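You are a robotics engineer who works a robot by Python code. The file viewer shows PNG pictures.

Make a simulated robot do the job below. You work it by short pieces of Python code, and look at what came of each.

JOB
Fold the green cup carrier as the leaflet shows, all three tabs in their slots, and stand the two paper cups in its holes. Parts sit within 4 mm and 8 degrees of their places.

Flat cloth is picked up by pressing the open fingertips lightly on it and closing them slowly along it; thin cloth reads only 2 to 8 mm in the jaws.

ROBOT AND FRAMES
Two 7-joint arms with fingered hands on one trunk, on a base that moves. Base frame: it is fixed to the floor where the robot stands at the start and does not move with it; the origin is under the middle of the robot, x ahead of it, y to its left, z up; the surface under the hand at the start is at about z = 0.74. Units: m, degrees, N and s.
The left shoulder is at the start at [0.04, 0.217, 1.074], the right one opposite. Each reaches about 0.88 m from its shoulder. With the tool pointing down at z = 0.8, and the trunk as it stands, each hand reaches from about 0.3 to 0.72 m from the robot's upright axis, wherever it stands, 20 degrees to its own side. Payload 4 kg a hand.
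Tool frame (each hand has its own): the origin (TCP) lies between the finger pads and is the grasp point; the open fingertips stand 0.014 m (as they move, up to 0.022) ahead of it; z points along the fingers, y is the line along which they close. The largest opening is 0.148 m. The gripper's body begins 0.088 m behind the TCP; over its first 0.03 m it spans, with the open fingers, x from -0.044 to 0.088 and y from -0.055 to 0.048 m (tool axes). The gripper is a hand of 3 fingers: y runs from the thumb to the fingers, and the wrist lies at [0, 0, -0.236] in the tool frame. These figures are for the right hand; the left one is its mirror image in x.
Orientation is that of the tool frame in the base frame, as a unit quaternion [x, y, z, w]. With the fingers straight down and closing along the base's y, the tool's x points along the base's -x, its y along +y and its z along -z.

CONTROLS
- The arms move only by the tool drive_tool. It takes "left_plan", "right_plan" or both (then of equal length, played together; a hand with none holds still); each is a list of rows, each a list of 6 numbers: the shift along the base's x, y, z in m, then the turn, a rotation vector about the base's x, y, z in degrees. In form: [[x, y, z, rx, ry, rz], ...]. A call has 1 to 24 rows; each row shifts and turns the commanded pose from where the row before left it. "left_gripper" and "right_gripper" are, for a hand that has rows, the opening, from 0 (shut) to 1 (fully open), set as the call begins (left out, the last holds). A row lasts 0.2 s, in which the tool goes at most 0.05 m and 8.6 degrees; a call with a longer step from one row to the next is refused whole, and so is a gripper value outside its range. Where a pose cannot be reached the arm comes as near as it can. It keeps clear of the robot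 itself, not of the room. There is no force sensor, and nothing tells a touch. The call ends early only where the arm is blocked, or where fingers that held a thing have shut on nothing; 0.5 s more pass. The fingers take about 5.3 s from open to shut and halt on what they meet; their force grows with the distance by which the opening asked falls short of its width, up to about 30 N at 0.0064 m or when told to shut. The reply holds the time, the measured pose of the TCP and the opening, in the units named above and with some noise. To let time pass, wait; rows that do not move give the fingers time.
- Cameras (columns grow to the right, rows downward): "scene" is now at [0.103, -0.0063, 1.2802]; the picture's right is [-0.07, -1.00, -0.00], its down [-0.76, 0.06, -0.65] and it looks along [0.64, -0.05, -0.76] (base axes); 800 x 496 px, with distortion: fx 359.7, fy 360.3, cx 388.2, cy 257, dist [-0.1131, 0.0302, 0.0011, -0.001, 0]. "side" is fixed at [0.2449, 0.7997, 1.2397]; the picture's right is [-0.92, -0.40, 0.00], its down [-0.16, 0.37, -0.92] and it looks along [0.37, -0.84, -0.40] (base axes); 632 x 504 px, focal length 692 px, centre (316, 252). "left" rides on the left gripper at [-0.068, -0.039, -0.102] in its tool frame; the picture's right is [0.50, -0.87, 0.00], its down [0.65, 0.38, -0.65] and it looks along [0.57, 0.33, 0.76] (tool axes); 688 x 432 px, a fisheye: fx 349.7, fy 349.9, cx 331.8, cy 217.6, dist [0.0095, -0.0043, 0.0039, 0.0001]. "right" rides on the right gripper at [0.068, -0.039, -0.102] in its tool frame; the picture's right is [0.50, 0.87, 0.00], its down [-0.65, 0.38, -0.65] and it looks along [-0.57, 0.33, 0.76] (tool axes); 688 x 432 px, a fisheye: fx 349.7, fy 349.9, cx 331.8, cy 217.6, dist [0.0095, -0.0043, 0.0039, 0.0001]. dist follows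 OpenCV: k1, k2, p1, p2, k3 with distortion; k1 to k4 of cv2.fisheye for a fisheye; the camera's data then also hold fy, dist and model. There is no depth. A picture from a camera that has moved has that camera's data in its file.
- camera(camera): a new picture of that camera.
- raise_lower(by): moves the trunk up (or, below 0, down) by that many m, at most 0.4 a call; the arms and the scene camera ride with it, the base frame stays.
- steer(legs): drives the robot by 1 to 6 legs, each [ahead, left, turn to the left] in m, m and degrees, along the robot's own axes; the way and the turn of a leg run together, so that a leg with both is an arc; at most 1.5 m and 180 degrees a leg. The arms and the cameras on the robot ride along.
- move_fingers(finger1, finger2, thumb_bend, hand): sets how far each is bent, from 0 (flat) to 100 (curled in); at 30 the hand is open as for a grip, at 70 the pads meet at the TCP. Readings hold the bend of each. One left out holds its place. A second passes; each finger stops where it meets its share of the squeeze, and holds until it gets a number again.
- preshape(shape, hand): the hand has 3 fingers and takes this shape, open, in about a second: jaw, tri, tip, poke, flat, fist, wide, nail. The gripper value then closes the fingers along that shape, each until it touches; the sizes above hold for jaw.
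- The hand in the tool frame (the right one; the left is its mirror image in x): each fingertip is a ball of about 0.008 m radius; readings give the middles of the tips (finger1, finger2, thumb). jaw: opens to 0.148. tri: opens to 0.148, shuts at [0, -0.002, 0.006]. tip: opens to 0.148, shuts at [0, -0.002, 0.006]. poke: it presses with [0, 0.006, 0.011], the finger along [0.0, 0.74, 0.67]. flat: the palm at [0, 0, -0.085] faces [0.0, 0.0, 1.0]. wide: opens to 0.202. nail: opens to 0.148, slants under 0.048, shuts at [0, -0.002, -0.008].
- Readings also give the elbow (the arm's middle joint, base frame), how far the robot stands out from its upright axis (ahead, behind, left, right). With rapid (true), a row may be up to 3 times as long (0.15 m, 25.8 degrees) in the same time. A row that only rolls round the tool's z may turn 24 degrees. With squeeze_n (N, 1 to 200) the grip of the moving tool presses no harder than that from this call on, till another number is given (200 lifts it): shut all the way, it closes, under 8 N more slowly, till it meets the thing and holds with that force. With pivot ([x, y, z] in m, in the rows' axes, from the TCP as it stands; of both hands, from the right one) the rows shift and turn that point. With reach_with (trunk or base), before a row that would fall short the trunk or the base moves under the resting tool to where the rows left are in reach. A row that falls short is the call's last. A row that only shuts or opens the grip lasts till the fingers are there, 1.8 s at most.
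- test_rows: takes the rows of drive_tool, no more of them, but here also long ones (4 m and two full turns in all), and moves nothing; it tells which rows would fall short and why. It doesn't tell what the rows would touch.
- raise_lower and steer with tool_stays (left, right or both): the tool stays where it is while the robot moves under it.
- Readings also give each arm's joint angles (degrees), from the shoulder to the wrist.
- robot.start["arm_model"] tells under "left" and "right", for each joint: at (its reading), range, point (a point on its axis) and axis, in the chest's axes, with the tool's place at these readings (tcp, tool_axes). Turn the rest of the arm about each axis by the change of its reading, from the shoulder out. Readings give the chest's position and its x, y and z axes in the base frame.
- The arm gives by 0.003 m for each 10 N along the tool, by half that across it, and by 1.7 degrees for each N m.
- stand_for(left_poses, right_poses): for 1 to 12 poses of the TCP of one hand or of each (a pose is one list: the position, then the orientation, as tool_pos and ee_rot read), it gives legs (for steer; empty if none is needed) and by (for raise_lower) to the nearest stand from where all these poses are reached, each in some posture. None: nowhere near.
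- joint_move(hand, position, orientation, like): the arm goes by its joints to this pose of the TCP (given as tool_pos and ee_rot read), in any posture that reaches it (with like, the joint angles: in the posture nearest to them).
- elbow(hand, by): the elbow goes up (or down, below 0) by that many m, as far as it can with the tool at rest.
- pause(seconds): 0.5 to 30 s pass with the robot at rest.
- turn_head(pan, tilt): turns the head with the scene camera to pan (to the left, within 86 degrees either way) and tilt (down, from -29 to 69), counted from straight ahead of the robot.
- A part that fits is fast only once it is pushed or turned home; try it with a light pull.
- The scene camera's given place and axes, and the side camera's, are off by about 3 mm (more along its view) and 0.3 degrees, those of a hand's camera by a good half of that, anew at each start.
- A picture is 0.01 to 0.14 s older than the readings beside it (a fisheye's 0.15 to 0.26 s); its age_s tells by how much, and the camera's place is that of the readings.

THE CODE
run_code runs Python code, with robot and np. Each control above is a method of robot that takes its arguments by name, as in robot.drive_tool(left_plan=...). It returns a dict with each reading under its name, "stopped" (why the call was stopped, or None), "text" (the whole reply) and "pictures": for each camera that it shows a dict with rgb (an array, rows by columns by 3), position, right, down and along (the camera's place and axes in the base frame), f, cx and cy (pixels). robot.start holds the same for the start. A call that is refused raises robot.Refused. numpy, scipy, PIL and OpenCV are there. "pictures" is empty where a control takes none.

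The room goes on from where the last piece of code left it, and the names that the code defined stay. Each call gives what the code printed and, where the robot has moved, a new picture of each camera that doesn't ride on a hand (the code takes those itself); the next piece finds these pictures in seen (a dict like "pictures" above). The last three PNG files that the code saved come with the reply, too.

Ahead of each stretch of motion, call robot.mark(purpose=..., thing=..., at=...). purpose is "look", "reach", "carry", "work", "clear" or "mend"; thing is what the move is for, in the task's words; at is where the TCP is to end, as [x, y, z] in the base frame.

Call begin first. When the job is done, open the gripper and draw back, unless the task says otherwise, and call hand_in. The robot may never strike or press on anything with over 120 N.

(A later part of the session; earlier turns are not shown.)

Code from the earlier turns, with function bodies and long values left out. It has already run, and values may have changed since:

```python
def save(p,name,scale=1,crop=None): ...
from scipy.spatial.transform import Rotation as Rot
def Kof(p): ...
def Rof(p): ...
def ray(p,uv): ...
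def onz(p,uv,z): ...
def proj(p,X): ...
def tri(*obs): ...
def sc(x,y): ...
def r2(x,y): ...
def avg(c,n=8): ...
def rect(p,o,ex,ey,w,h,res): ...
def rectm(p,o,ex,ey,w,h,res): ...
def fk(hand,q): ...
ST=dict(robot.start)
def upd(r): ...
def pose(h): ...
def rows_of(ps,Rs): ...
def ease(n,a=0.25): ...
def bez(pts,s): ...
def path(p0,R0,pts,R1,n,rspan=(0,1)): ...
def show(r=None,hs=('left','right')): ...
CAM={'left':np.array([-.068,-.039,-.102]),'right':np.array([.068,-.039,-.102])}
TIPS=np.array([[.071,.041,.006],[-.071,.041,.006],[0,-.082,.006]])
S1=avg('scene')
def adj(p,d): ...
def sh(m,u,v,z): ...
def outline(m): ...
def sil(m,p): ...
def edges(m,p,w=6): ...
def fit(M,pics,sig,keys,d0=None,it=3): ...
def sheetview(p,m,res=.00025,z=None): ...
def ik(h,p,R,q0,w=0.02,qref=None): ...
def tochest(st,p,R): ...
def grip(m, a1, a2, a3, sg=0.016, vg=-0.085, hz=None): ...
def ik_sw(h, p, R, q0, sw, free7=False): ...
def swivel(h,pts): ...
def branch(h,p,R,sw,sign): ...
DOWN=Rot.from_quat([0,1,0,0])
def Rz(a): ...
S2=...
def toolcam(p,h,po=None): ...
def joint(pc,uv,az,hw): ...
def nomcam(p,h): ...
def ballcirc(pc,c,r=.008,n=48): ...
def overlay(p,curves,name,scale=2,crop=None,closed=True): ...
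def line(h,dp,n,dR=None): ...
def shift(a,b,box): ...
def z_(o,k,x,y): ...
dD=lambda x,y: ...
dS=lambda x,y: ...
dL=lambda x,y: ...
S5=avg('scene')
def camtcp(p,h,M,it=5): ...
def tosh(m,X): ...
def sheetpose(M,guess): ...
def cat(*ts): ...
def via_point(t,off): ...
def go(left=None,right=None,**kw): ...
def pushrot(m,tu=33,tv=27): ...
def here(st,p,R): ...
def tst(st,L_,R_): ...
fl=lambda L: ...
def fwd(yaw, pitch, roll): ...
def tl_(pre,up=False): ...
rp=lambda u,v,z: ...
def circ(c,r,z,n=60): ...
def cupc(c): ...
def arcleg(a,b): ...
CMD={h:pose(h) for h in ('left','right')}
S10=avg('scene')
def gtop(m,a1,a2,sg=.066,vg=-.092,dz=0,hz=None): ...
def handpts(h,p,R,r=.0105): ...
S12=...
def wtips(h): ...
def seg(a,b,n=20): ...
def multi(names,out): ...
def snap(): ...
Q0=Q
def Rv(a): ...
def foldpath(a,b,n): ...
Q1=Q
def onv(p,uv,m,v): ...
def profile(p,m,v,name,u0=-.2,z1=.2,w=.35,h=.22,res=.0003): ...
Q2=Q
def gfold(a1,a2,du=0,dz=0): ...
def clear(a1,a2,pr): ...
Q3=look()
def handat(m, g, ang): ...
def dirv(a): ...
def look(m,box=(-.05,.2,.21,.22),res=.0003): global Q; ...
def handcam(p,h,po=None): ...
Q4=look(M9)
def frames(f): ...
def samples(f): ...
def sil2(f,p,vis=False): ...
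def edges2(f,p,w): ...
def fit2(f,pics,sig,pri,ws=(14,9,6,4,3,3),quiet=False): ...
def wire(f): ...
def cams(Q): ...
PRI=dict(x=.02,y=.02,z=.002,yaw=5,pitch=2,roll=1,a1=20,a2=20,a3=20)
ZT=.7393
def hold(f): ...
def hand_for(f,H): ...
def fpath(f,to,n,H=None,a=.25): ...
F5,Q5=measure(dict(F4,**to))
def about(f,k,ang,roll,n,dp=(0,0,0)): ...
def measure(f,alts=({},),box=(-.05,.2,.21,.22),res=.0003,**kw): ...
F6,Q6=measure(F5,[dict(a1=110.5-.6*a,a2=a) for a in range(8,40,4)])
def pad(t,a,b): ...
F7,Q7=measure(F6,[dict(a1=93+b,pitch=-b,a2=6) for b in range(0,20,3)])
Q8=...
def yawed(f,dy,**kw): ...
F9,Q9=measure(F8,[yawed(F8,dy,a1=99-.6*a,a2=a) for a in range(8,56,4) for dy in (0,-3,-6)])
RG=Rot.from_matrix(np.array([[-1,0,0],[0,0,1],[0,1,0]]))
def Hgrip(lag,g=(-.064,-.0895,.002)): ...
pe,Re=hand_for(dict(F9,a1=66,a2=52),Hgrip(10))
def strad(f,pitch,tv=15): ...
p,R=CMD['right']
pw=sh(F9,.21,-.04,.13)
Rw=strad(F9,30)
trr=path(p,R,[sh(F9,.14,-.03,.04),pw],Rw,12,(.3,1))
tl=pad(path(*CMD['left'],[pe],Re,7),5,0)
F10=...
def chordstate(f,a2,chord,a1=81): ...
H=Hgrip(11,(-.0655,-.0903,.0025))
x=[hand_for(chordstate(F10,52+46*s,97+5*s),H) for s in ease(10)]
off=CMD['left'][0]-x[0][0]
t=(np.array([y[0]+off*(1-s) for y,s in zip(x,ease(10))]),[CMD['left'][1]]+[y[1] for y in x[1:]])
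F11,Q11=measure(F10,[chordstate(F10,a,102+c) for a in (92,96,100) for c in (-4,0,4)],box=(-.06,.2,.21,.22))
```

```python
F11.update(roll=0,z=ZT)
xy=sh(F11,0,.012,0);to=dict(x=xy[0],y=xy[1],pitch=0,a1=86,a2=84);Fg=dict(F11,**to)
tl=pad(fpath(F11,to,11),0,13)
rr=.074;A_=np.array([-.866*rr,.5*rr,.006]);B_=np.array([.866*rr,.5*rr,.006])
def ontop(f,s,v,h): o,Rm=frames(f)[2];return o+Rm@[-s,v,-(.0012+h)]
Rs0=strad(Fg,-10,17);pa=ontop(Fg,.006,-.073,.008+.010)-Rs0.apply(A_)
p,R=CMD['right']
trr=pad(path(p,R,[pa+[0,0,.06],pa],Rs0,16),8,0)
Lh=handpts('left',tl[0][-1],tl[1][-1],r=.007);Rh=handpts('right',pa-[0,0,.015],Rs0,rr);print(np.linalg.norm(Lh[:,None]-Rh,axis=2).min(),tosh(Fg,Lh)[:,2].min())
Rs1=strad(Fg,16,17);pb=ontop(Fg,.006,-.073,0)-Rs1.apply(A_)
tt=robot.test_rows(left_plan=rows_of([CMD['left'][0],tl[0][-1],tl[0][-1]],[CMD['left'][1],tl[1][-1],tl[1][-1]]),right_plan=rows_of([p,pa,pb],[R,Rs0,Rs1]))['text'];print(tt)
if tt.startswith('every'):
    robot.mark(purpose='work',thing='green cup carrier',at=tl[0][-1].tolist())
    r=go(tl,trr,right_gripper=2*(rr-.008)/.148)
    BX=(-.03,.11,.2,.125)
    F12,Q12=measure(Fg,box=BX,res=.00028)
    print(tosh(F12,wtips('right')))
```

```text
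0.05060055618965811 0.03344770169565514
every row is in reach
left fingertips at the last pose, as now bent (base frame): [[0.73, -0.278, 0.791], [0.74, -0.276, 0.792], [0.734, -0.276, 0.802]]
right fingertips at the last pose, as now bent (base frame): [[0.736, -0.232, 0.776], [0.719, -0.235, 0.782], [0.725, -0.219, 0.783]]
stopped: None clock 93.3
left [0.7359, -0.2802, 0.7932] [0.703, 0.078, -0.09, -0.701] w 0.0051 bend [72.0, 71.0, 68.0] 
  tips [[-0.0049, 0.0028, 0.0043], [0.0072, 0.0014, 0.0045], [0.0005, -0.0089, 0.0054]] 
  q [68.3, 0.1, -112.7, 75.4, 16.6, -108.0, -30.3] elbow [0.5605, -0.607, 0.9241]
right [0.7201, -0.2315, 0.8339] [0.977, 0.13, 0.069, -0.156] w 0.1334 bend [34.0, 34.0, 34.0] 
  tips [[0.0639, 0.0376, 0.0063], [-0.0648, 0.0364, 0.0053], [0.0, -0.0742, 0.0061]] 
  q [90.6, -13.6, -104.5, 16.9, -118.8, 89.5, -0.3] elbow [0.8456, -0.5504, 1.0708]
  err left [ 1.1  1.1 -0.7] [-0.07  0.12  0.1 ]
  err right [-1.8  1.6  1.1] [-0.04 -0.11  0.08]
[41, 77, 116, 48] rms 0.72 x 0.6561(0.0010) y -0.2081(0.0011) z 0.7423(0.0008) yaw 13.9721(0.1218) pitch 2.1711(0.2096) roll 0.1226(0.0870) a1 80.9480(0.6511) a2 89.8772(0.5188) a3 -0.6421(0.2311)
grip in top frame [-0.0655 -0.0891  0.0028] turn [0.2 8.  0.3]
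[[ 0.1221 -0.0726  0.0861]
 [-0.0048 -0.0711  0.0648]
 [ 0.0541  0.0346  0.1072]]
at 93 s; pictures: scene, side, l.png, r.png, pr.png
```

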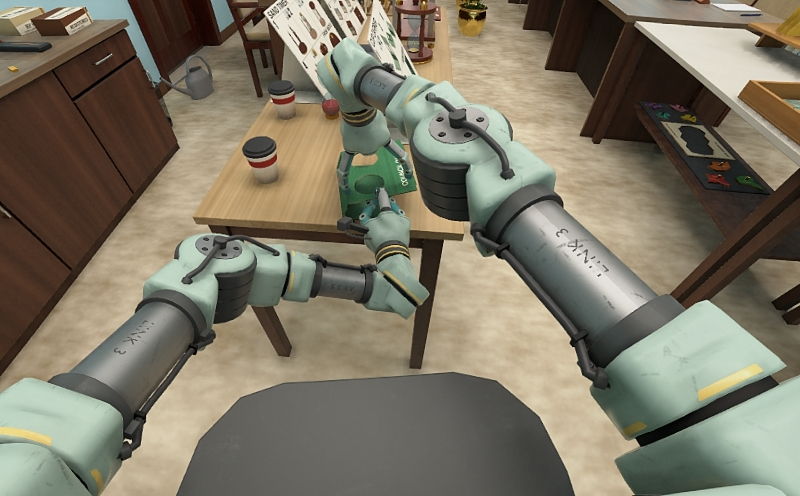

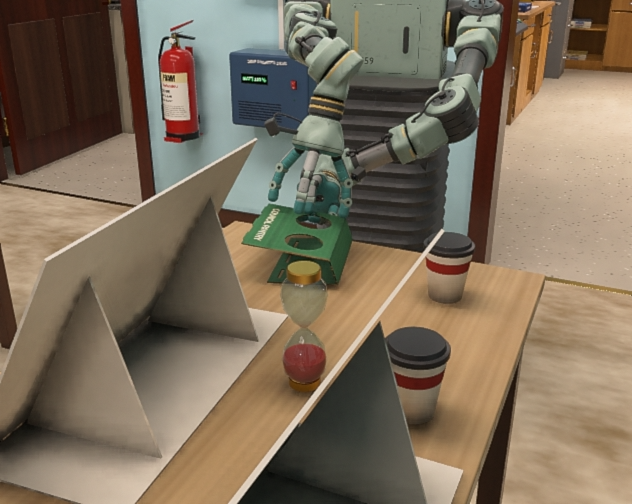

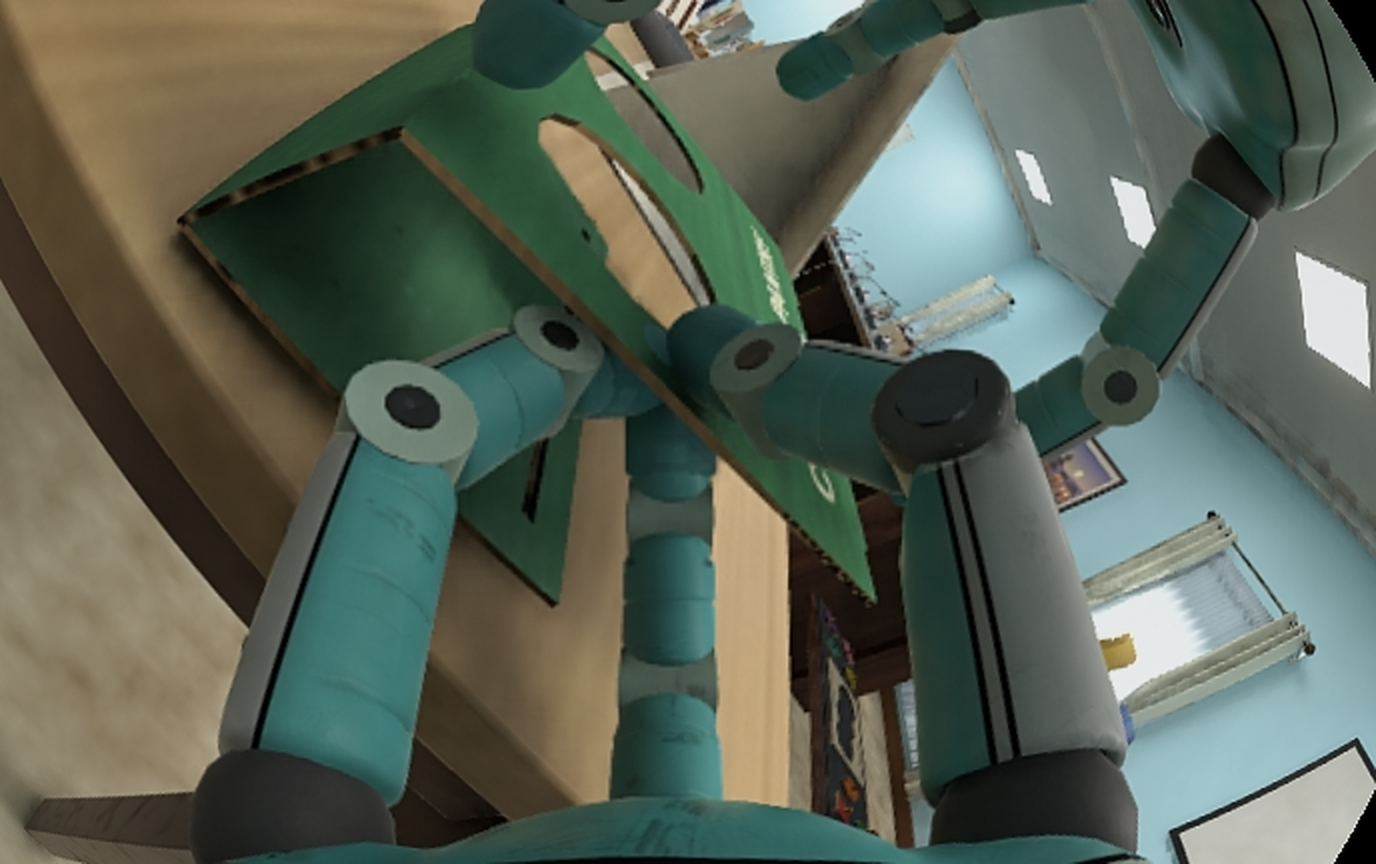

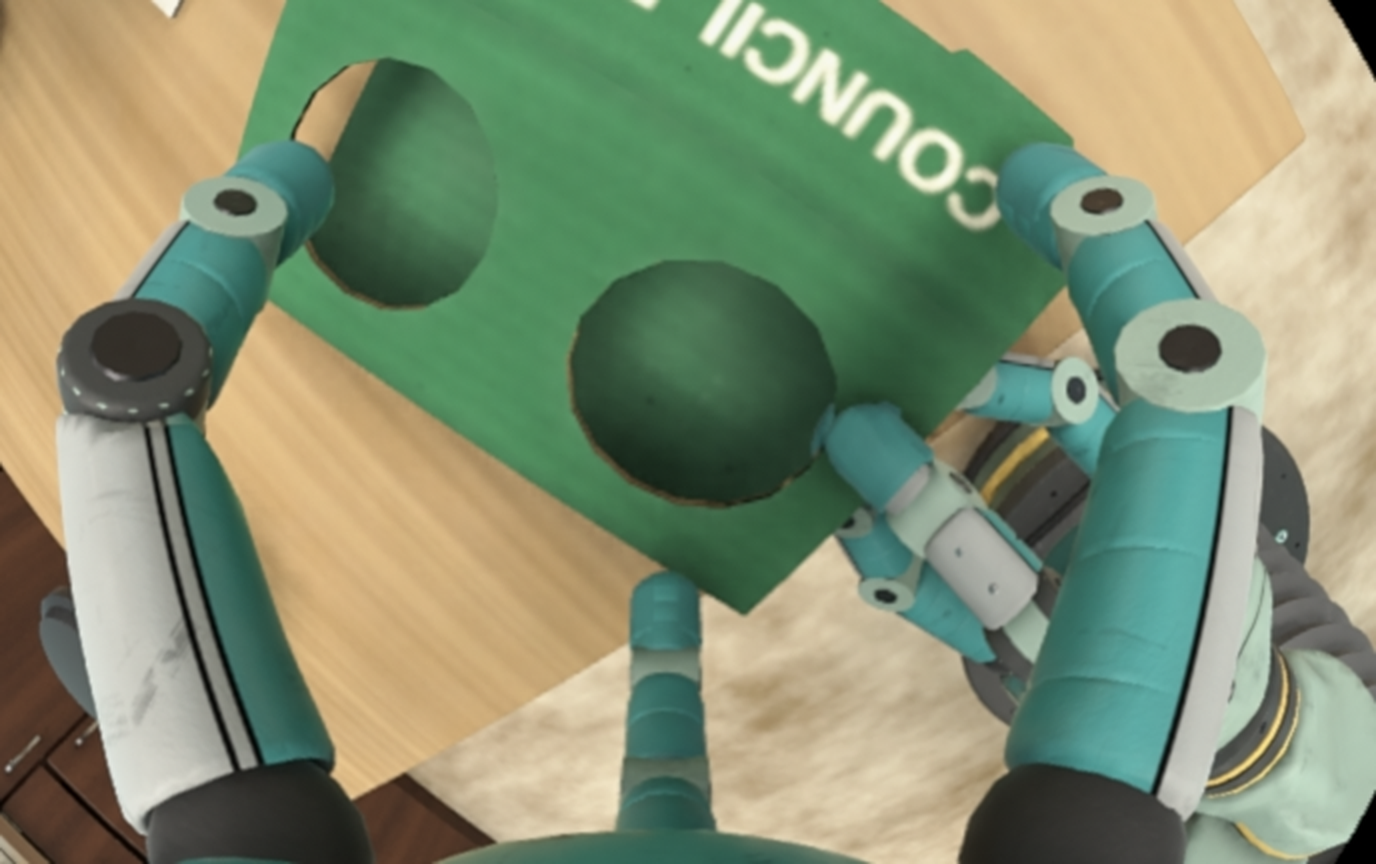

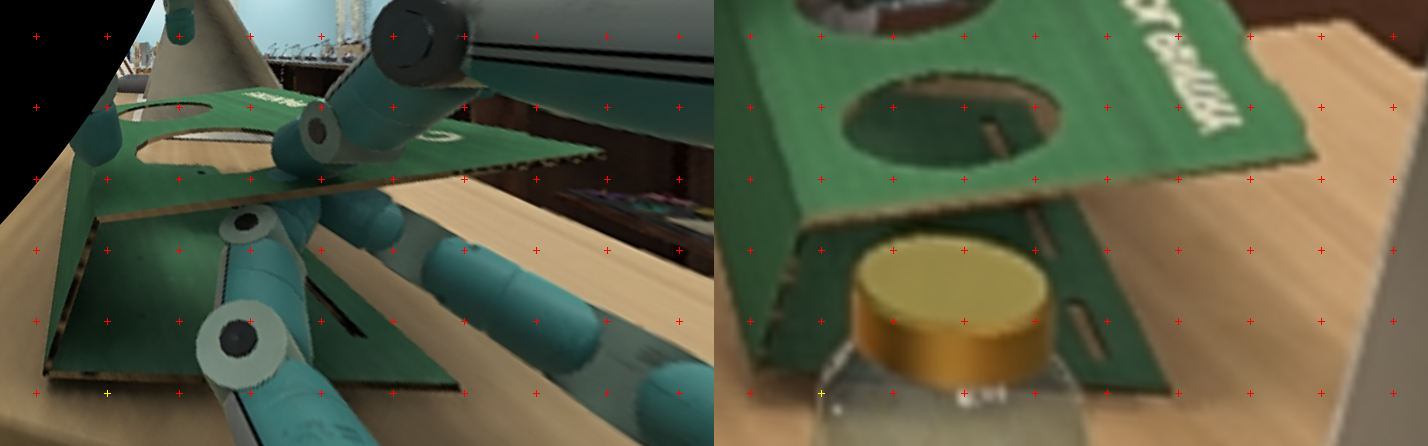

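```python
def shifted(f,du=0,dv=0,**kw): xy=sh(f,du,dv,0);return dict(f,x=xy[0],y=xy[1],**kw)
F12,C12=fit2(shifted(Fg,-.0175,a1=106,a2=65,pitch=1.8,z=ZT+.004),cams(Q12),[1,.5,2,2],PRI,ws=(8,6,4,3,3))
def keypts(f,ref):
    Fr=frames(f);o,Rm=Fr[3]
    pts=dict(H1=Fr[1][0],H2=Fr[2][0],H3=o,tab=o+Rm@[-f['HB']-f['tab'],0,0],slot=Fr[0][0]+Fr[0][1]@[.1,0,0],end=Fr[0][0]+Fr[0][1]@[.116,0,0])
    print(' '.join('%s(%.1f,%.1f)'%(k,*(tosh(dict(ref,z=ZT),v)[[0,2]]*1e3)) for k,v in pts.items()))
keypts(F12,Fg)
def intop(f,X,k=2): o,Rm=frames(f)[k];return ((X-o)@Rm)*[-1,1,-1]
print(intop(F12,wtips('right')),intop(F12,wtips('left')))
overlay(C12[2],[proj(C12[2],c) for c in wire(F12)]+[ballcirc(C12[2],c) for c in wtips('right')],'l.png',2,closed=False)
overlay(C12[1],[proj(C12[1],c) for c in wire(F12)]+[ballcirc(C12[1],c) for c in wtips('right')],'d.png',8,(230,160,380,300),closed=False)
```

```text
[43, 105, 134, 48] rms 0.70 x 0.6370(0.0009) y -0.2131(0.0011) z 0.7448(0.0008) yaw 13.9799(0.0970) pitch 2.8221(0.1325) roll 0.1477(0.0864) a1 105.7425(0.2414) a2 64.5077(0.2458) a3 -0.3753(0.2204)
[[ 0.47  0.74 -0.24 -0.05  0.02 -0.02]
 [-0.08 -0.02 -0.18  0.03 -0.02  0.02]
 [-0.04 -0.9   0.4  -0.19 -0.08  0.11]
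 [-0.35  0.91  2.59 -0.11 -0.19 -0.19]]
H1(-18.1,6.7) H2(-3.7,49.3) H3(95.5,61.4) tab(141.4,67.3) slot(81.8,1.7) end(97.8,0.9)
[[ 0.1314 -0.0722  0.0243]
 [ 0.0028 -0.0706  0.0185]
 [ 0.0663  0.0352  0.0531]] [[ 0.0602 -0.0845 -0.0052]
 [ 0.0724 -0.0844 -0.0055]
 [ 0.0672 -0.0834  0.0056]]
at 93 s; pictures: l.png, d.png
```

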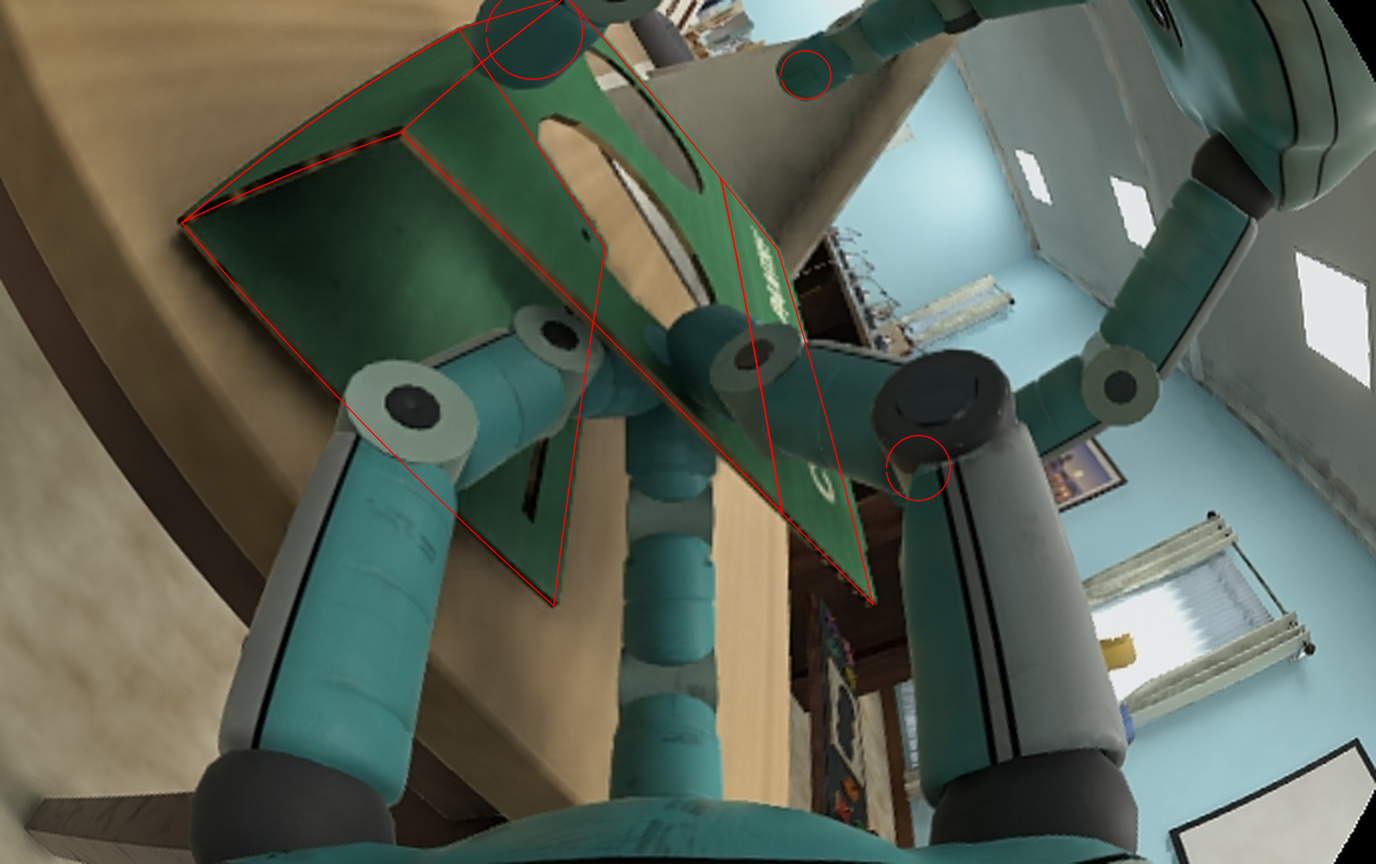

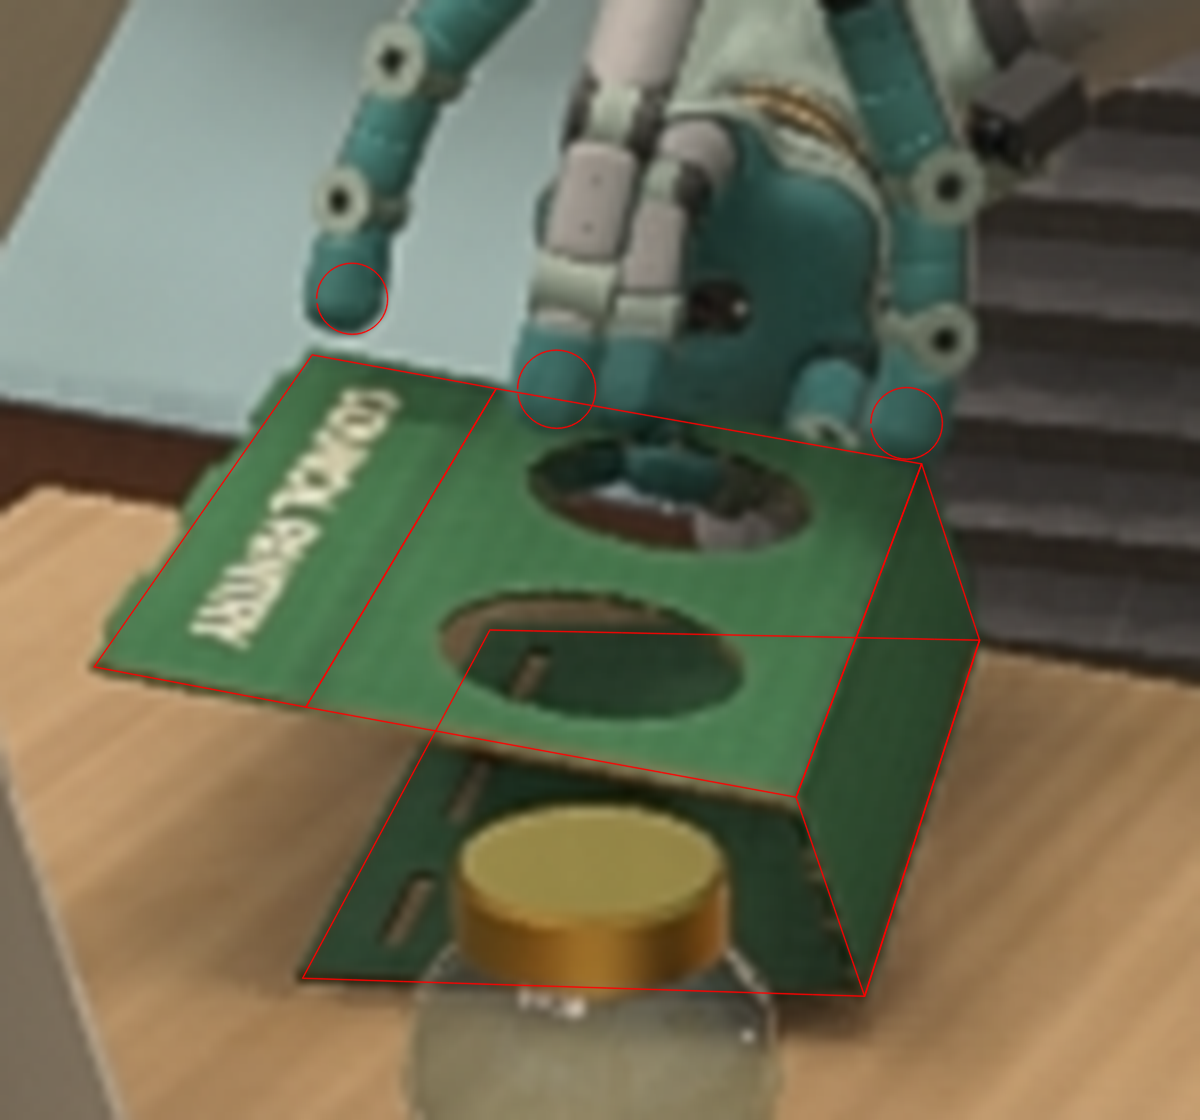

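```python
Fr=dict(Fg,yaw=13.98)
VAX=Rz(Fr['yaw']).apply([0,1,0]);UAX=Rz(Fr['yaw']).apply([1,0,0])
bR=np.array([-.0019,.0017,.0003]);A_=np.array([-.0648,.0364,.0055]);B_=np.array([.0639,.0376,.0063])
SS=[*tosh(Fr,CMD['right'][0]+bR+CMD['right'][1].apply(A_)),-10,17];print(SS)
def rpose(s): R=strad(Fr,s[3],s[4]);return sh(Fr,*s[:3])-bR-R.apply(A_),R
def rpath(states,ns):
    global SS
    out=[CMD['right']];a=np.array(SS,float)
    for b,n in zip(states,ns):
        b=np.array(b,float);out+=[rpose(a+(b-a)*s) for s in np.linspace(0,1,n+1)[1:]];a=b
    SS=list(a);return np.array([o[0] for o in out]),[o[1] for o in out]
trr=rpath([(.0025,-.076,.060,-10,21),(.003,-.076,.053,-10,21),(.003,-.076,.048,0,21)],[3,2,6])
tl=line('left',(0,0,.002),11)
robot.mark(purpose='work',thing='green cup carrier',at=trr[0][-1].tolist())
r=go(tl,trr)
def meas(f,alts):
    Q=look(Fr,BX,.00028);C=cams(Q)
    g=max([dict(f,**a) for a in alts],key=lambda m:sum(len(edges2(m,p,5 if p.get('model')=='fisheye' else 2)) for p in C))
    f,C=fit2(g,C,[1,.5,2,2],PRI,quiet=True,ws=(10,7,5,3,3));Q['C']=C
    o,Rm=frames(f)[2];p,R=pose('left');keypts(f,Fr)
    print('grip',Rm.T@(p-o),'turn',(Rot.from_matrix(Rm.T)*R*RG).as_rotvec(degrees=True).round(1),'holder',intop(f,wtips('right')[1]),'pusher',intop(f,wtips('right')[0],3))
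    return f,Q
F13,Q13=meas(F12,[shifted(F12,du,z=ZT,pitch=0,a1=109.5-du*1350,a2=t_-109.5+du*1350,a3=a) for du in (0,-.004,-.008) for t_ in (166,169,172,175) for a in (5,12,20,28,36)])
```

```text
[np.float64(-0.003350158040594806), np.float64(-0.07045160062390383), np.float64(0.06685989421221929), -10, 17]
stopped: None clock 96.2
left [0.7363, -0.2805, 0.7929] [0.704, 0.079, -0.089, -0.7] w 0.0048 bend [71.0, 71.0, 69.0] 
  tips [[-0.005, 0.0043, 0.0036], [0.0064, 0.0035, 0.0036], [0.0, -0.0085, 0.0054]] 
  q [68.2, 0.1, -112.6, 75.4, 16.7, -107.9, -30.3] elbow [0.5605, -0.607, 0.9241]
right [0.732, -0.2358, 0.8122] [0.977, 0.117, -0.027, -0.175] w 0.1322 bend [34.0, 35.0, 34.0] 
  tips [[0.0655, 0.037, 0.0059], [-0.0641, 0.0366, 0.0057], [0.0, -0.0742, 0.0061]] 
  q [89.8, 4.1, -99.0, 48.0, -119.8, 79.0, 19.5] elbow [0.9538, -0.513, 1.0649]
  err left [ 1.5  0.8 -3. ] [-0.21 -0.06  0.1 ]
  err right [-1.  1.  7.] [-0.75  0.51 -0.2 ]
[43, 95, 86, 53] rms 0.63 x 0.6382(0.0009) y -0.2146(0.0011) z 0.7396(0.0008) yaw 14.4852(0.1022) pitch 0.2099(0.1395) roll 0.0863(0.0868) a1 107.3286(0.2548) a2 62.3015(0.2638) a3 31.0950(0.3732)
H1(-17.4,1.5) H2(-3.8,44.4) H3(94.6,62.1) tab(137.8,45.6) slot(82.6,1.2) end(98.6,1.1)
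grip [-0.0656 -0.0883  0.0023] turn [ 0.4 11.   0.8] holder [ 0.0091 -0.0754  0.0098] pusher [ 0.0388 -0.0773  0.006 ]
at 96 s; pictures: scene, side, l.png, r.png, pr.png
```

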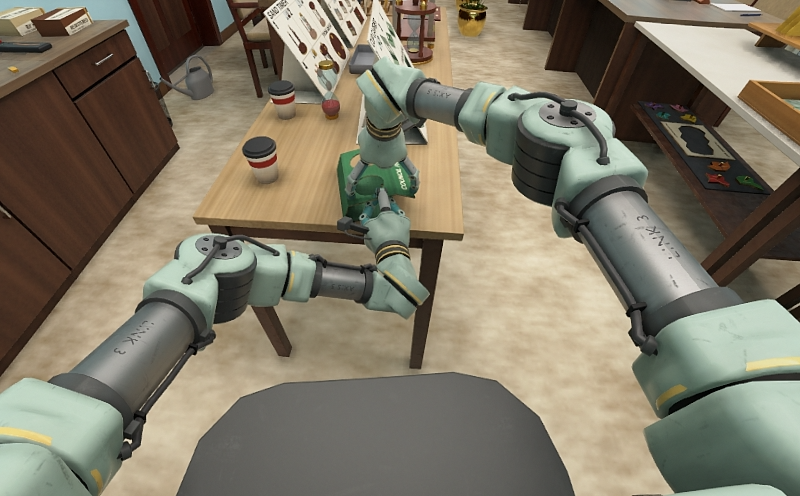

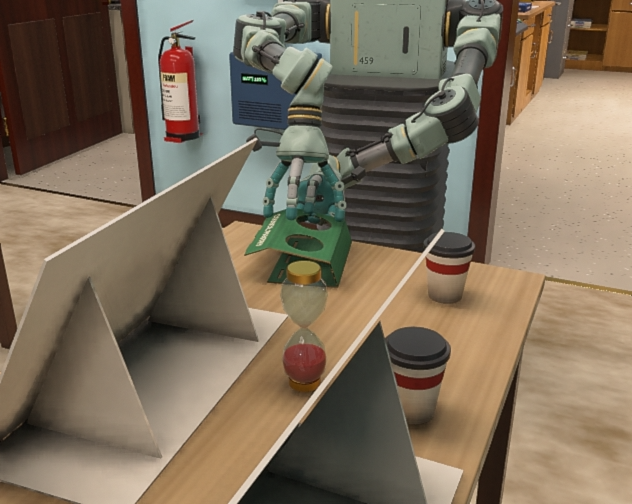

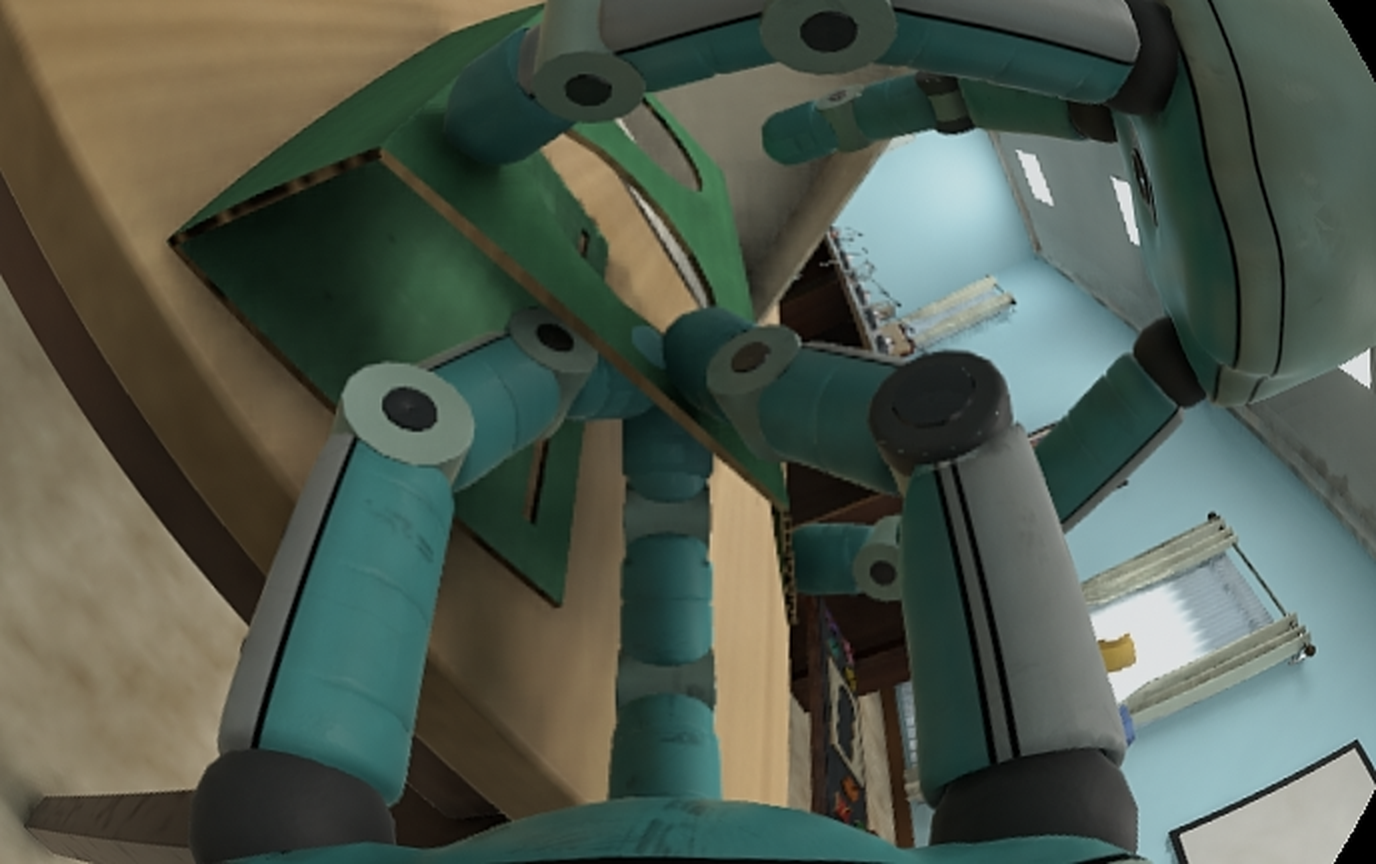

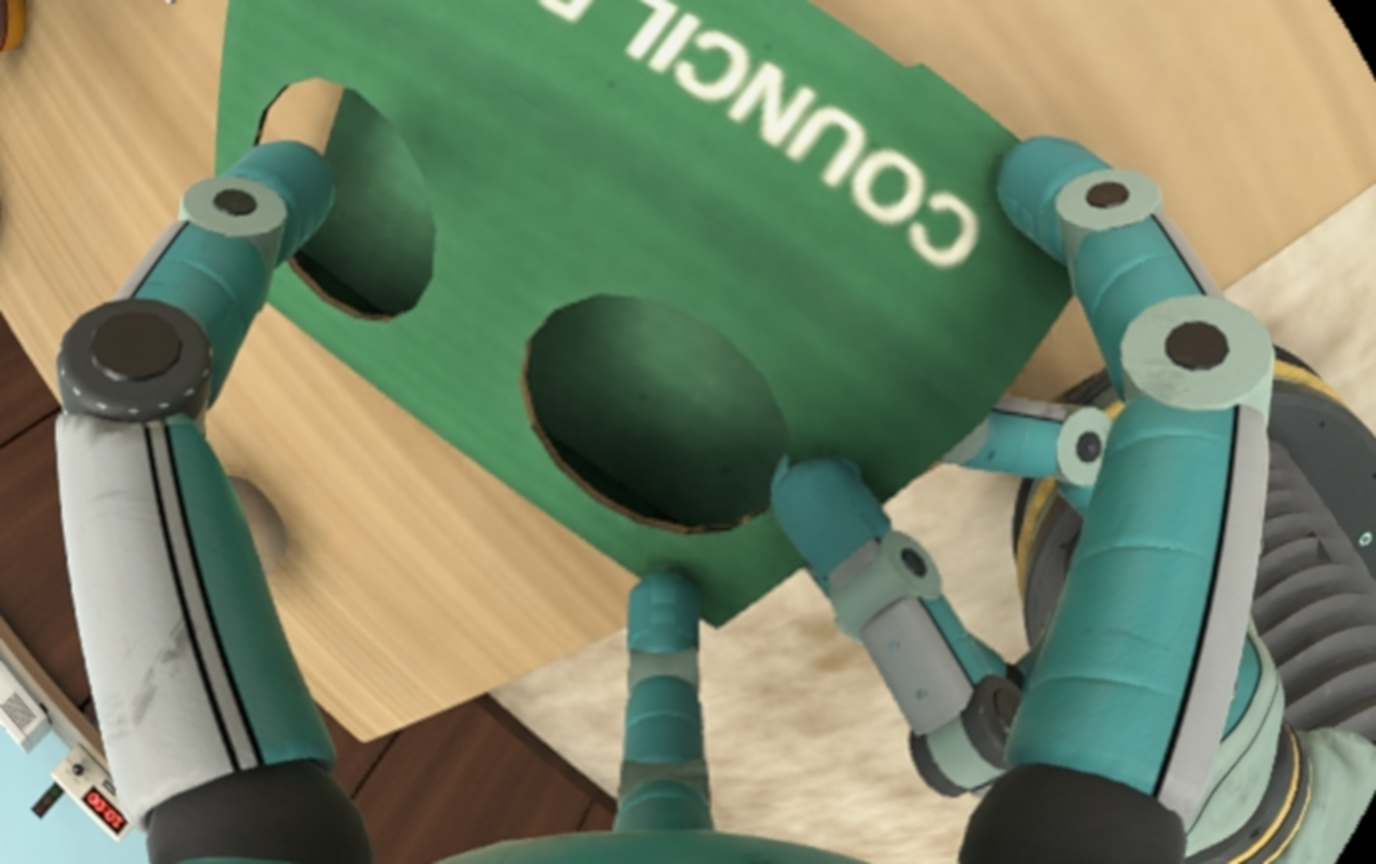

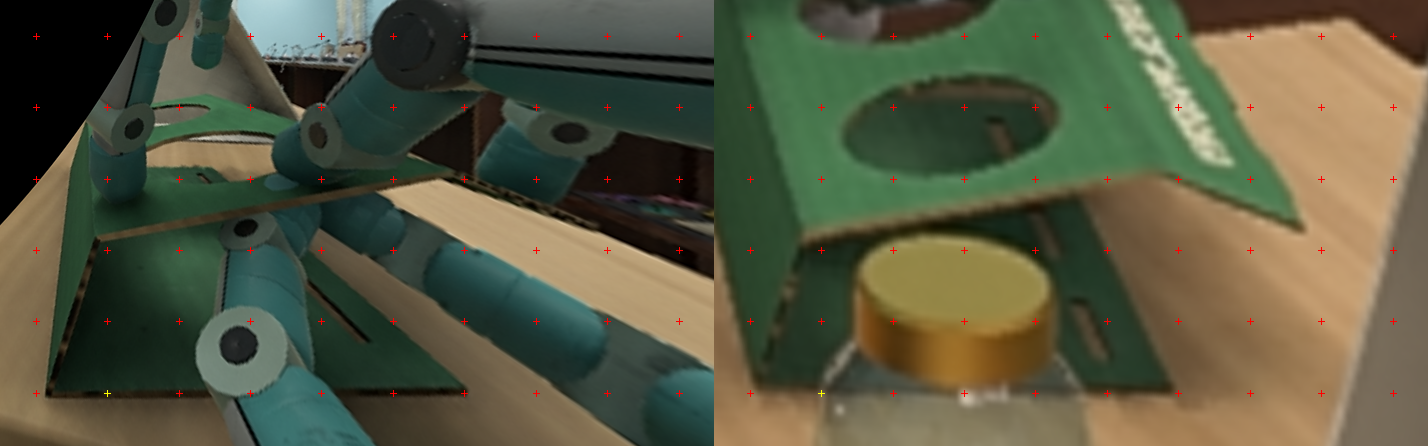

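```python
SS=SS+[.074]
def rpose(s):
    R=strad(Fr,s[3],s[4]);return sh(Fr,*s[:3])-bR-R.apply(A_+np.array([-.866,.5,0])*(s[5]-.074)),R
trr=rpath([(.003,-.075,.048,9,21,.0685)],[3])
r=go(right=trr,right_gripper=2*(SS[5]-.008)/.148)
F14,Q14=meas(F13,[dict(a2=F13['a2']+b,a3=a) for b in (0,3) for a in range(40,75,6)])
```

```text
stopped: None clock 97.5
right [0.7306, -0.2375, 0.7978] [0.975, 0.103, -0.104, -0.167] w 0.1134 bend [36.0, 37.0, 40.0] 
  tips [[0.0619, 0.0346, 0.005], [-0.0606, 0.0326, 0.0066], [-0.0006, -0.0691, 0.0056]] 
  q [86.1, 8.7, -93.7, 51.5, -116.8, 73.2, 20.7] elbow [0.9821, -0.5094, 1.0455]
  err right [-0.   1.5  3.2] [-0.53  0.58 -0.09]
[42, 75, 84, 59] rms 0.76 x 0.6312(0.0009) y -0.2148(0.0011) z 0.7401(0.0008) yaw 14.8787(0.1038) pitch 0.6049(0.1422) roll 0.0468(0.0944) a1 119.2520(0.2113) a2 42.4213(0.2458) a3 77.7354(0.2610)
H1(-24.2,2.0) H2(-1.8,41.0) H3(93.4,71.4) tab(116.5,31.4) slot(75.8,0.9) end(91.8,0.7)
grip [-0.0628 -0.0895  0.0041] turn [ 0.3 18.5  1.2] holder [ 0.0076 -0.0745  0.0085] pusher [ 0.0497 -0.0791  0.0062]
at 99 s; pictures: scene, side, l.png, r.png, pr.png
```

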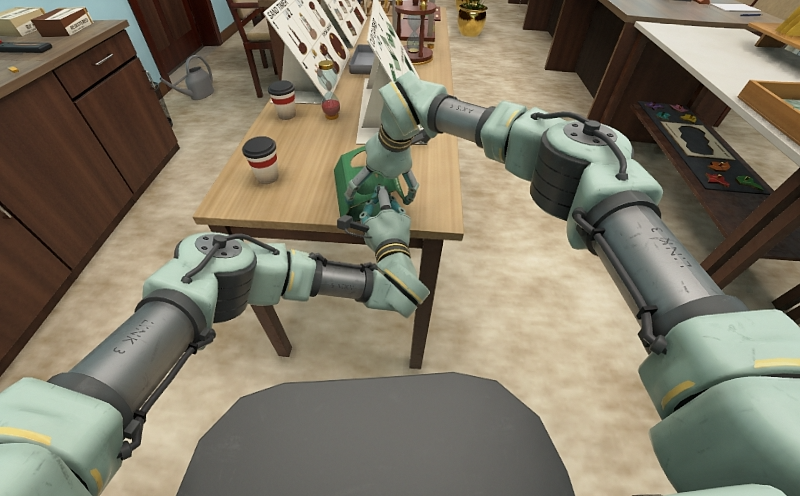

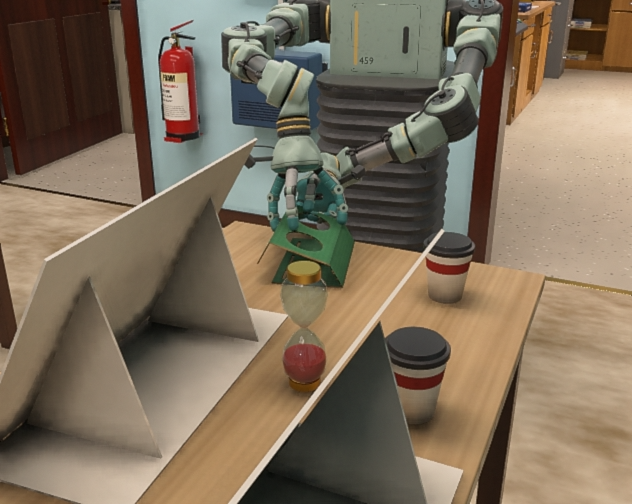

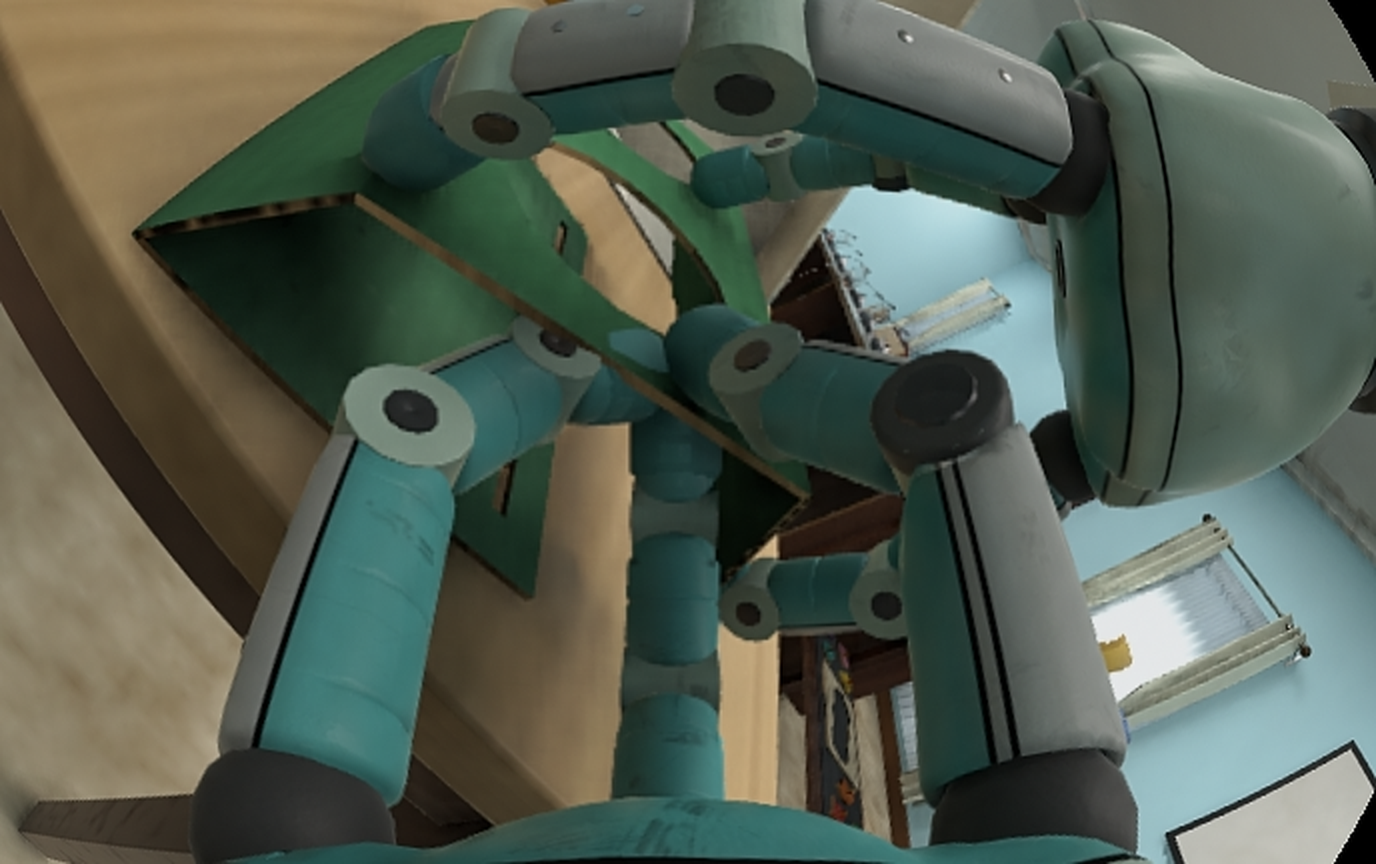

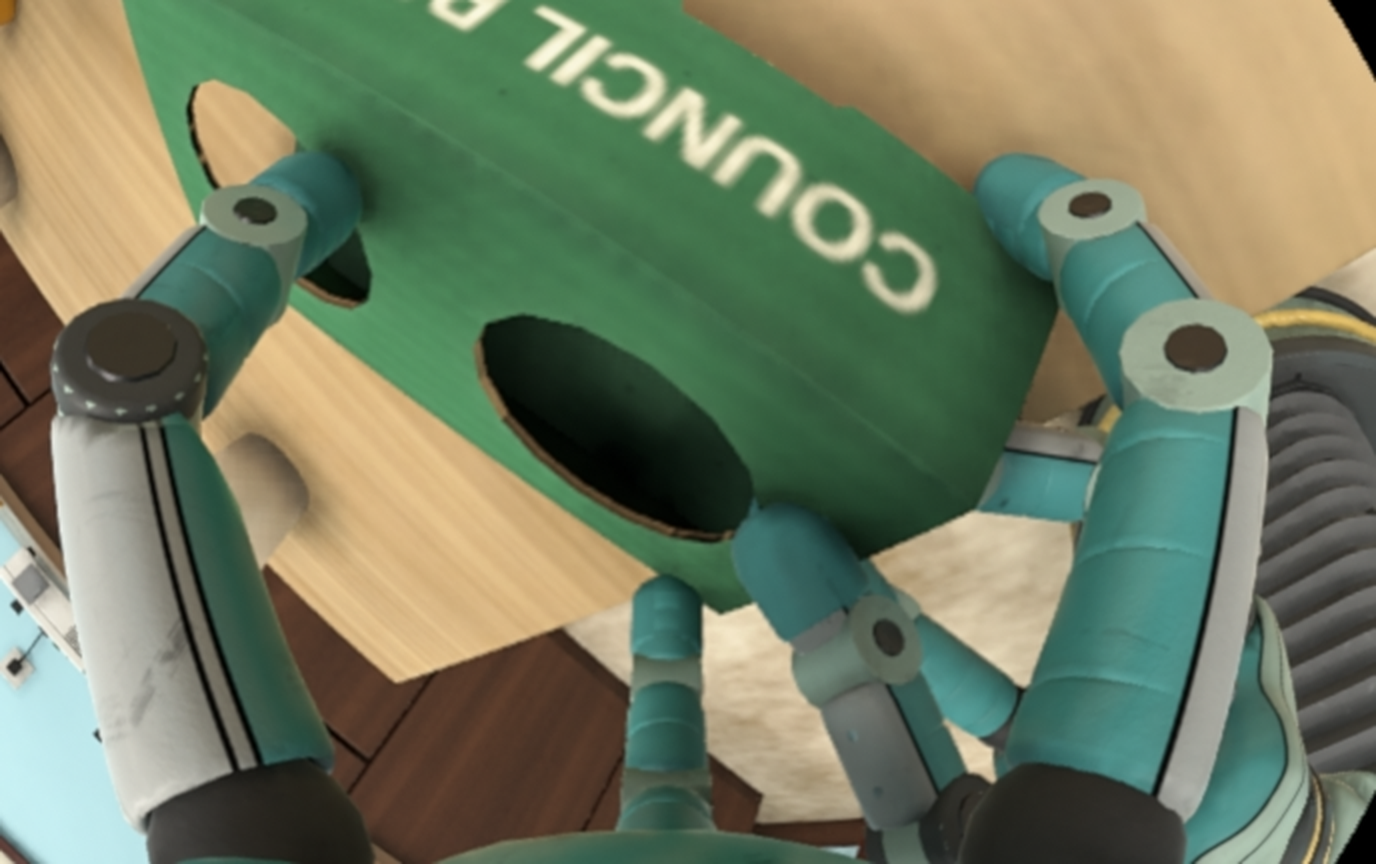

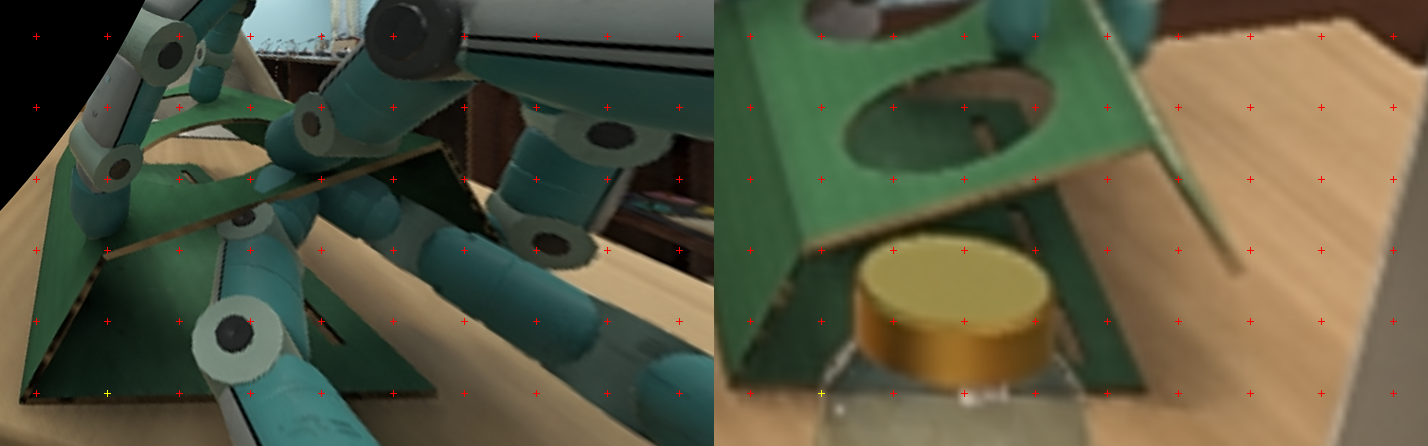

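```python
F15,Q15=meas(F14,[{},shifted(F14,-.005,a1=127,a2=32),shifted(F14,.005,a1=111,a2=54)])
show();print(ST['clock'],(pose('left')[0]-CMD['left'][0])*1e3,(pose('right')[0]-CMD['right'][0]-bR)*1e3)
print(tosh(Fr,wtips('right')),intop(F15,wtips('right')),tosh(Fr,wtips('left')),sep='\n')
```

```text
[38, 75, 84, 59] rms 0.74 x 0.6315(0.0009) y -0.2151(0.0011) z 0.7402(0.0008) yaw 15.0107(0.1051) pitch 0.5057(0.1424) roll 0.1141(0.0943) a1 119.3764(0.2124) a2 42.2151(0.2471) a3 77.9126(0.2619)
H1(-24.0,2.1) H2(-1.5,41.2) H3(93.6,71.9) tab(116.7,31.9) slot(76.0,1.3) end(92.0,1.1)
grip [-0.0624 -0.0892  0.0042] turn [ 0.4 18.7  1.3] holder [ 0.0072 -0.0741  0.0085] pusher [ 0.0498 -0.079   0.0057]
left [0.7349, -0.2799, 0.7954] [0.703, 0.079, -0.089, -0.701] w 0.0047 bend [72.0, 71.0, 69.0] 
  tips [[-0.0033, 0.0049, 0.0033], [0.0071, 0.0017, 0.0035], [0.0, -0.0085, 0.0054]] 
  q [68.4, 0.2, -112.5, 75.6, 16.5, -108.1, -30.3] elbow [0.5594, -0.6033, 0.9309]
right [0.7306, -0.2375, 0.7978] [0.975, 0.103, -0.104, -0.167] w 0.1134 bend [36.0, 37.0, 40.0] 
  tips [[0.0619, 0.0346, 0.005], [-0.0606, 0.0326, 0.0066], [-0.0006, -0.0691, 0.0056]] 
  q [86.1, 8.7, -93.7, 51.5, -116.8, 73.2, 20.7] elbow [0.9821, -0.5094, 1.0455]
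97.5 [ 0.0975  1.3927 -0.4974] [ 1.8806 -0.1557  2.9098]
[[ 0.1249 -0.0769  0.0315]
 [ 0.004  -0.0742  0.0513]
 [ 0.0696  0.0205  0.0774]]
[[ 0.116  -0.079  -0.0475]
 [ 0.0072 -0.0741  0.0085]
 [ 0.0792  0.0195  0.0125]]
[[ 0.0574 -0.085   0.0512]
 [ 0.0678 -0.0849  0.0543]
 [ 0.0609 -0.0829  0.0646]]
at 99 s; pictures: l.png, r.png, pr.png
```

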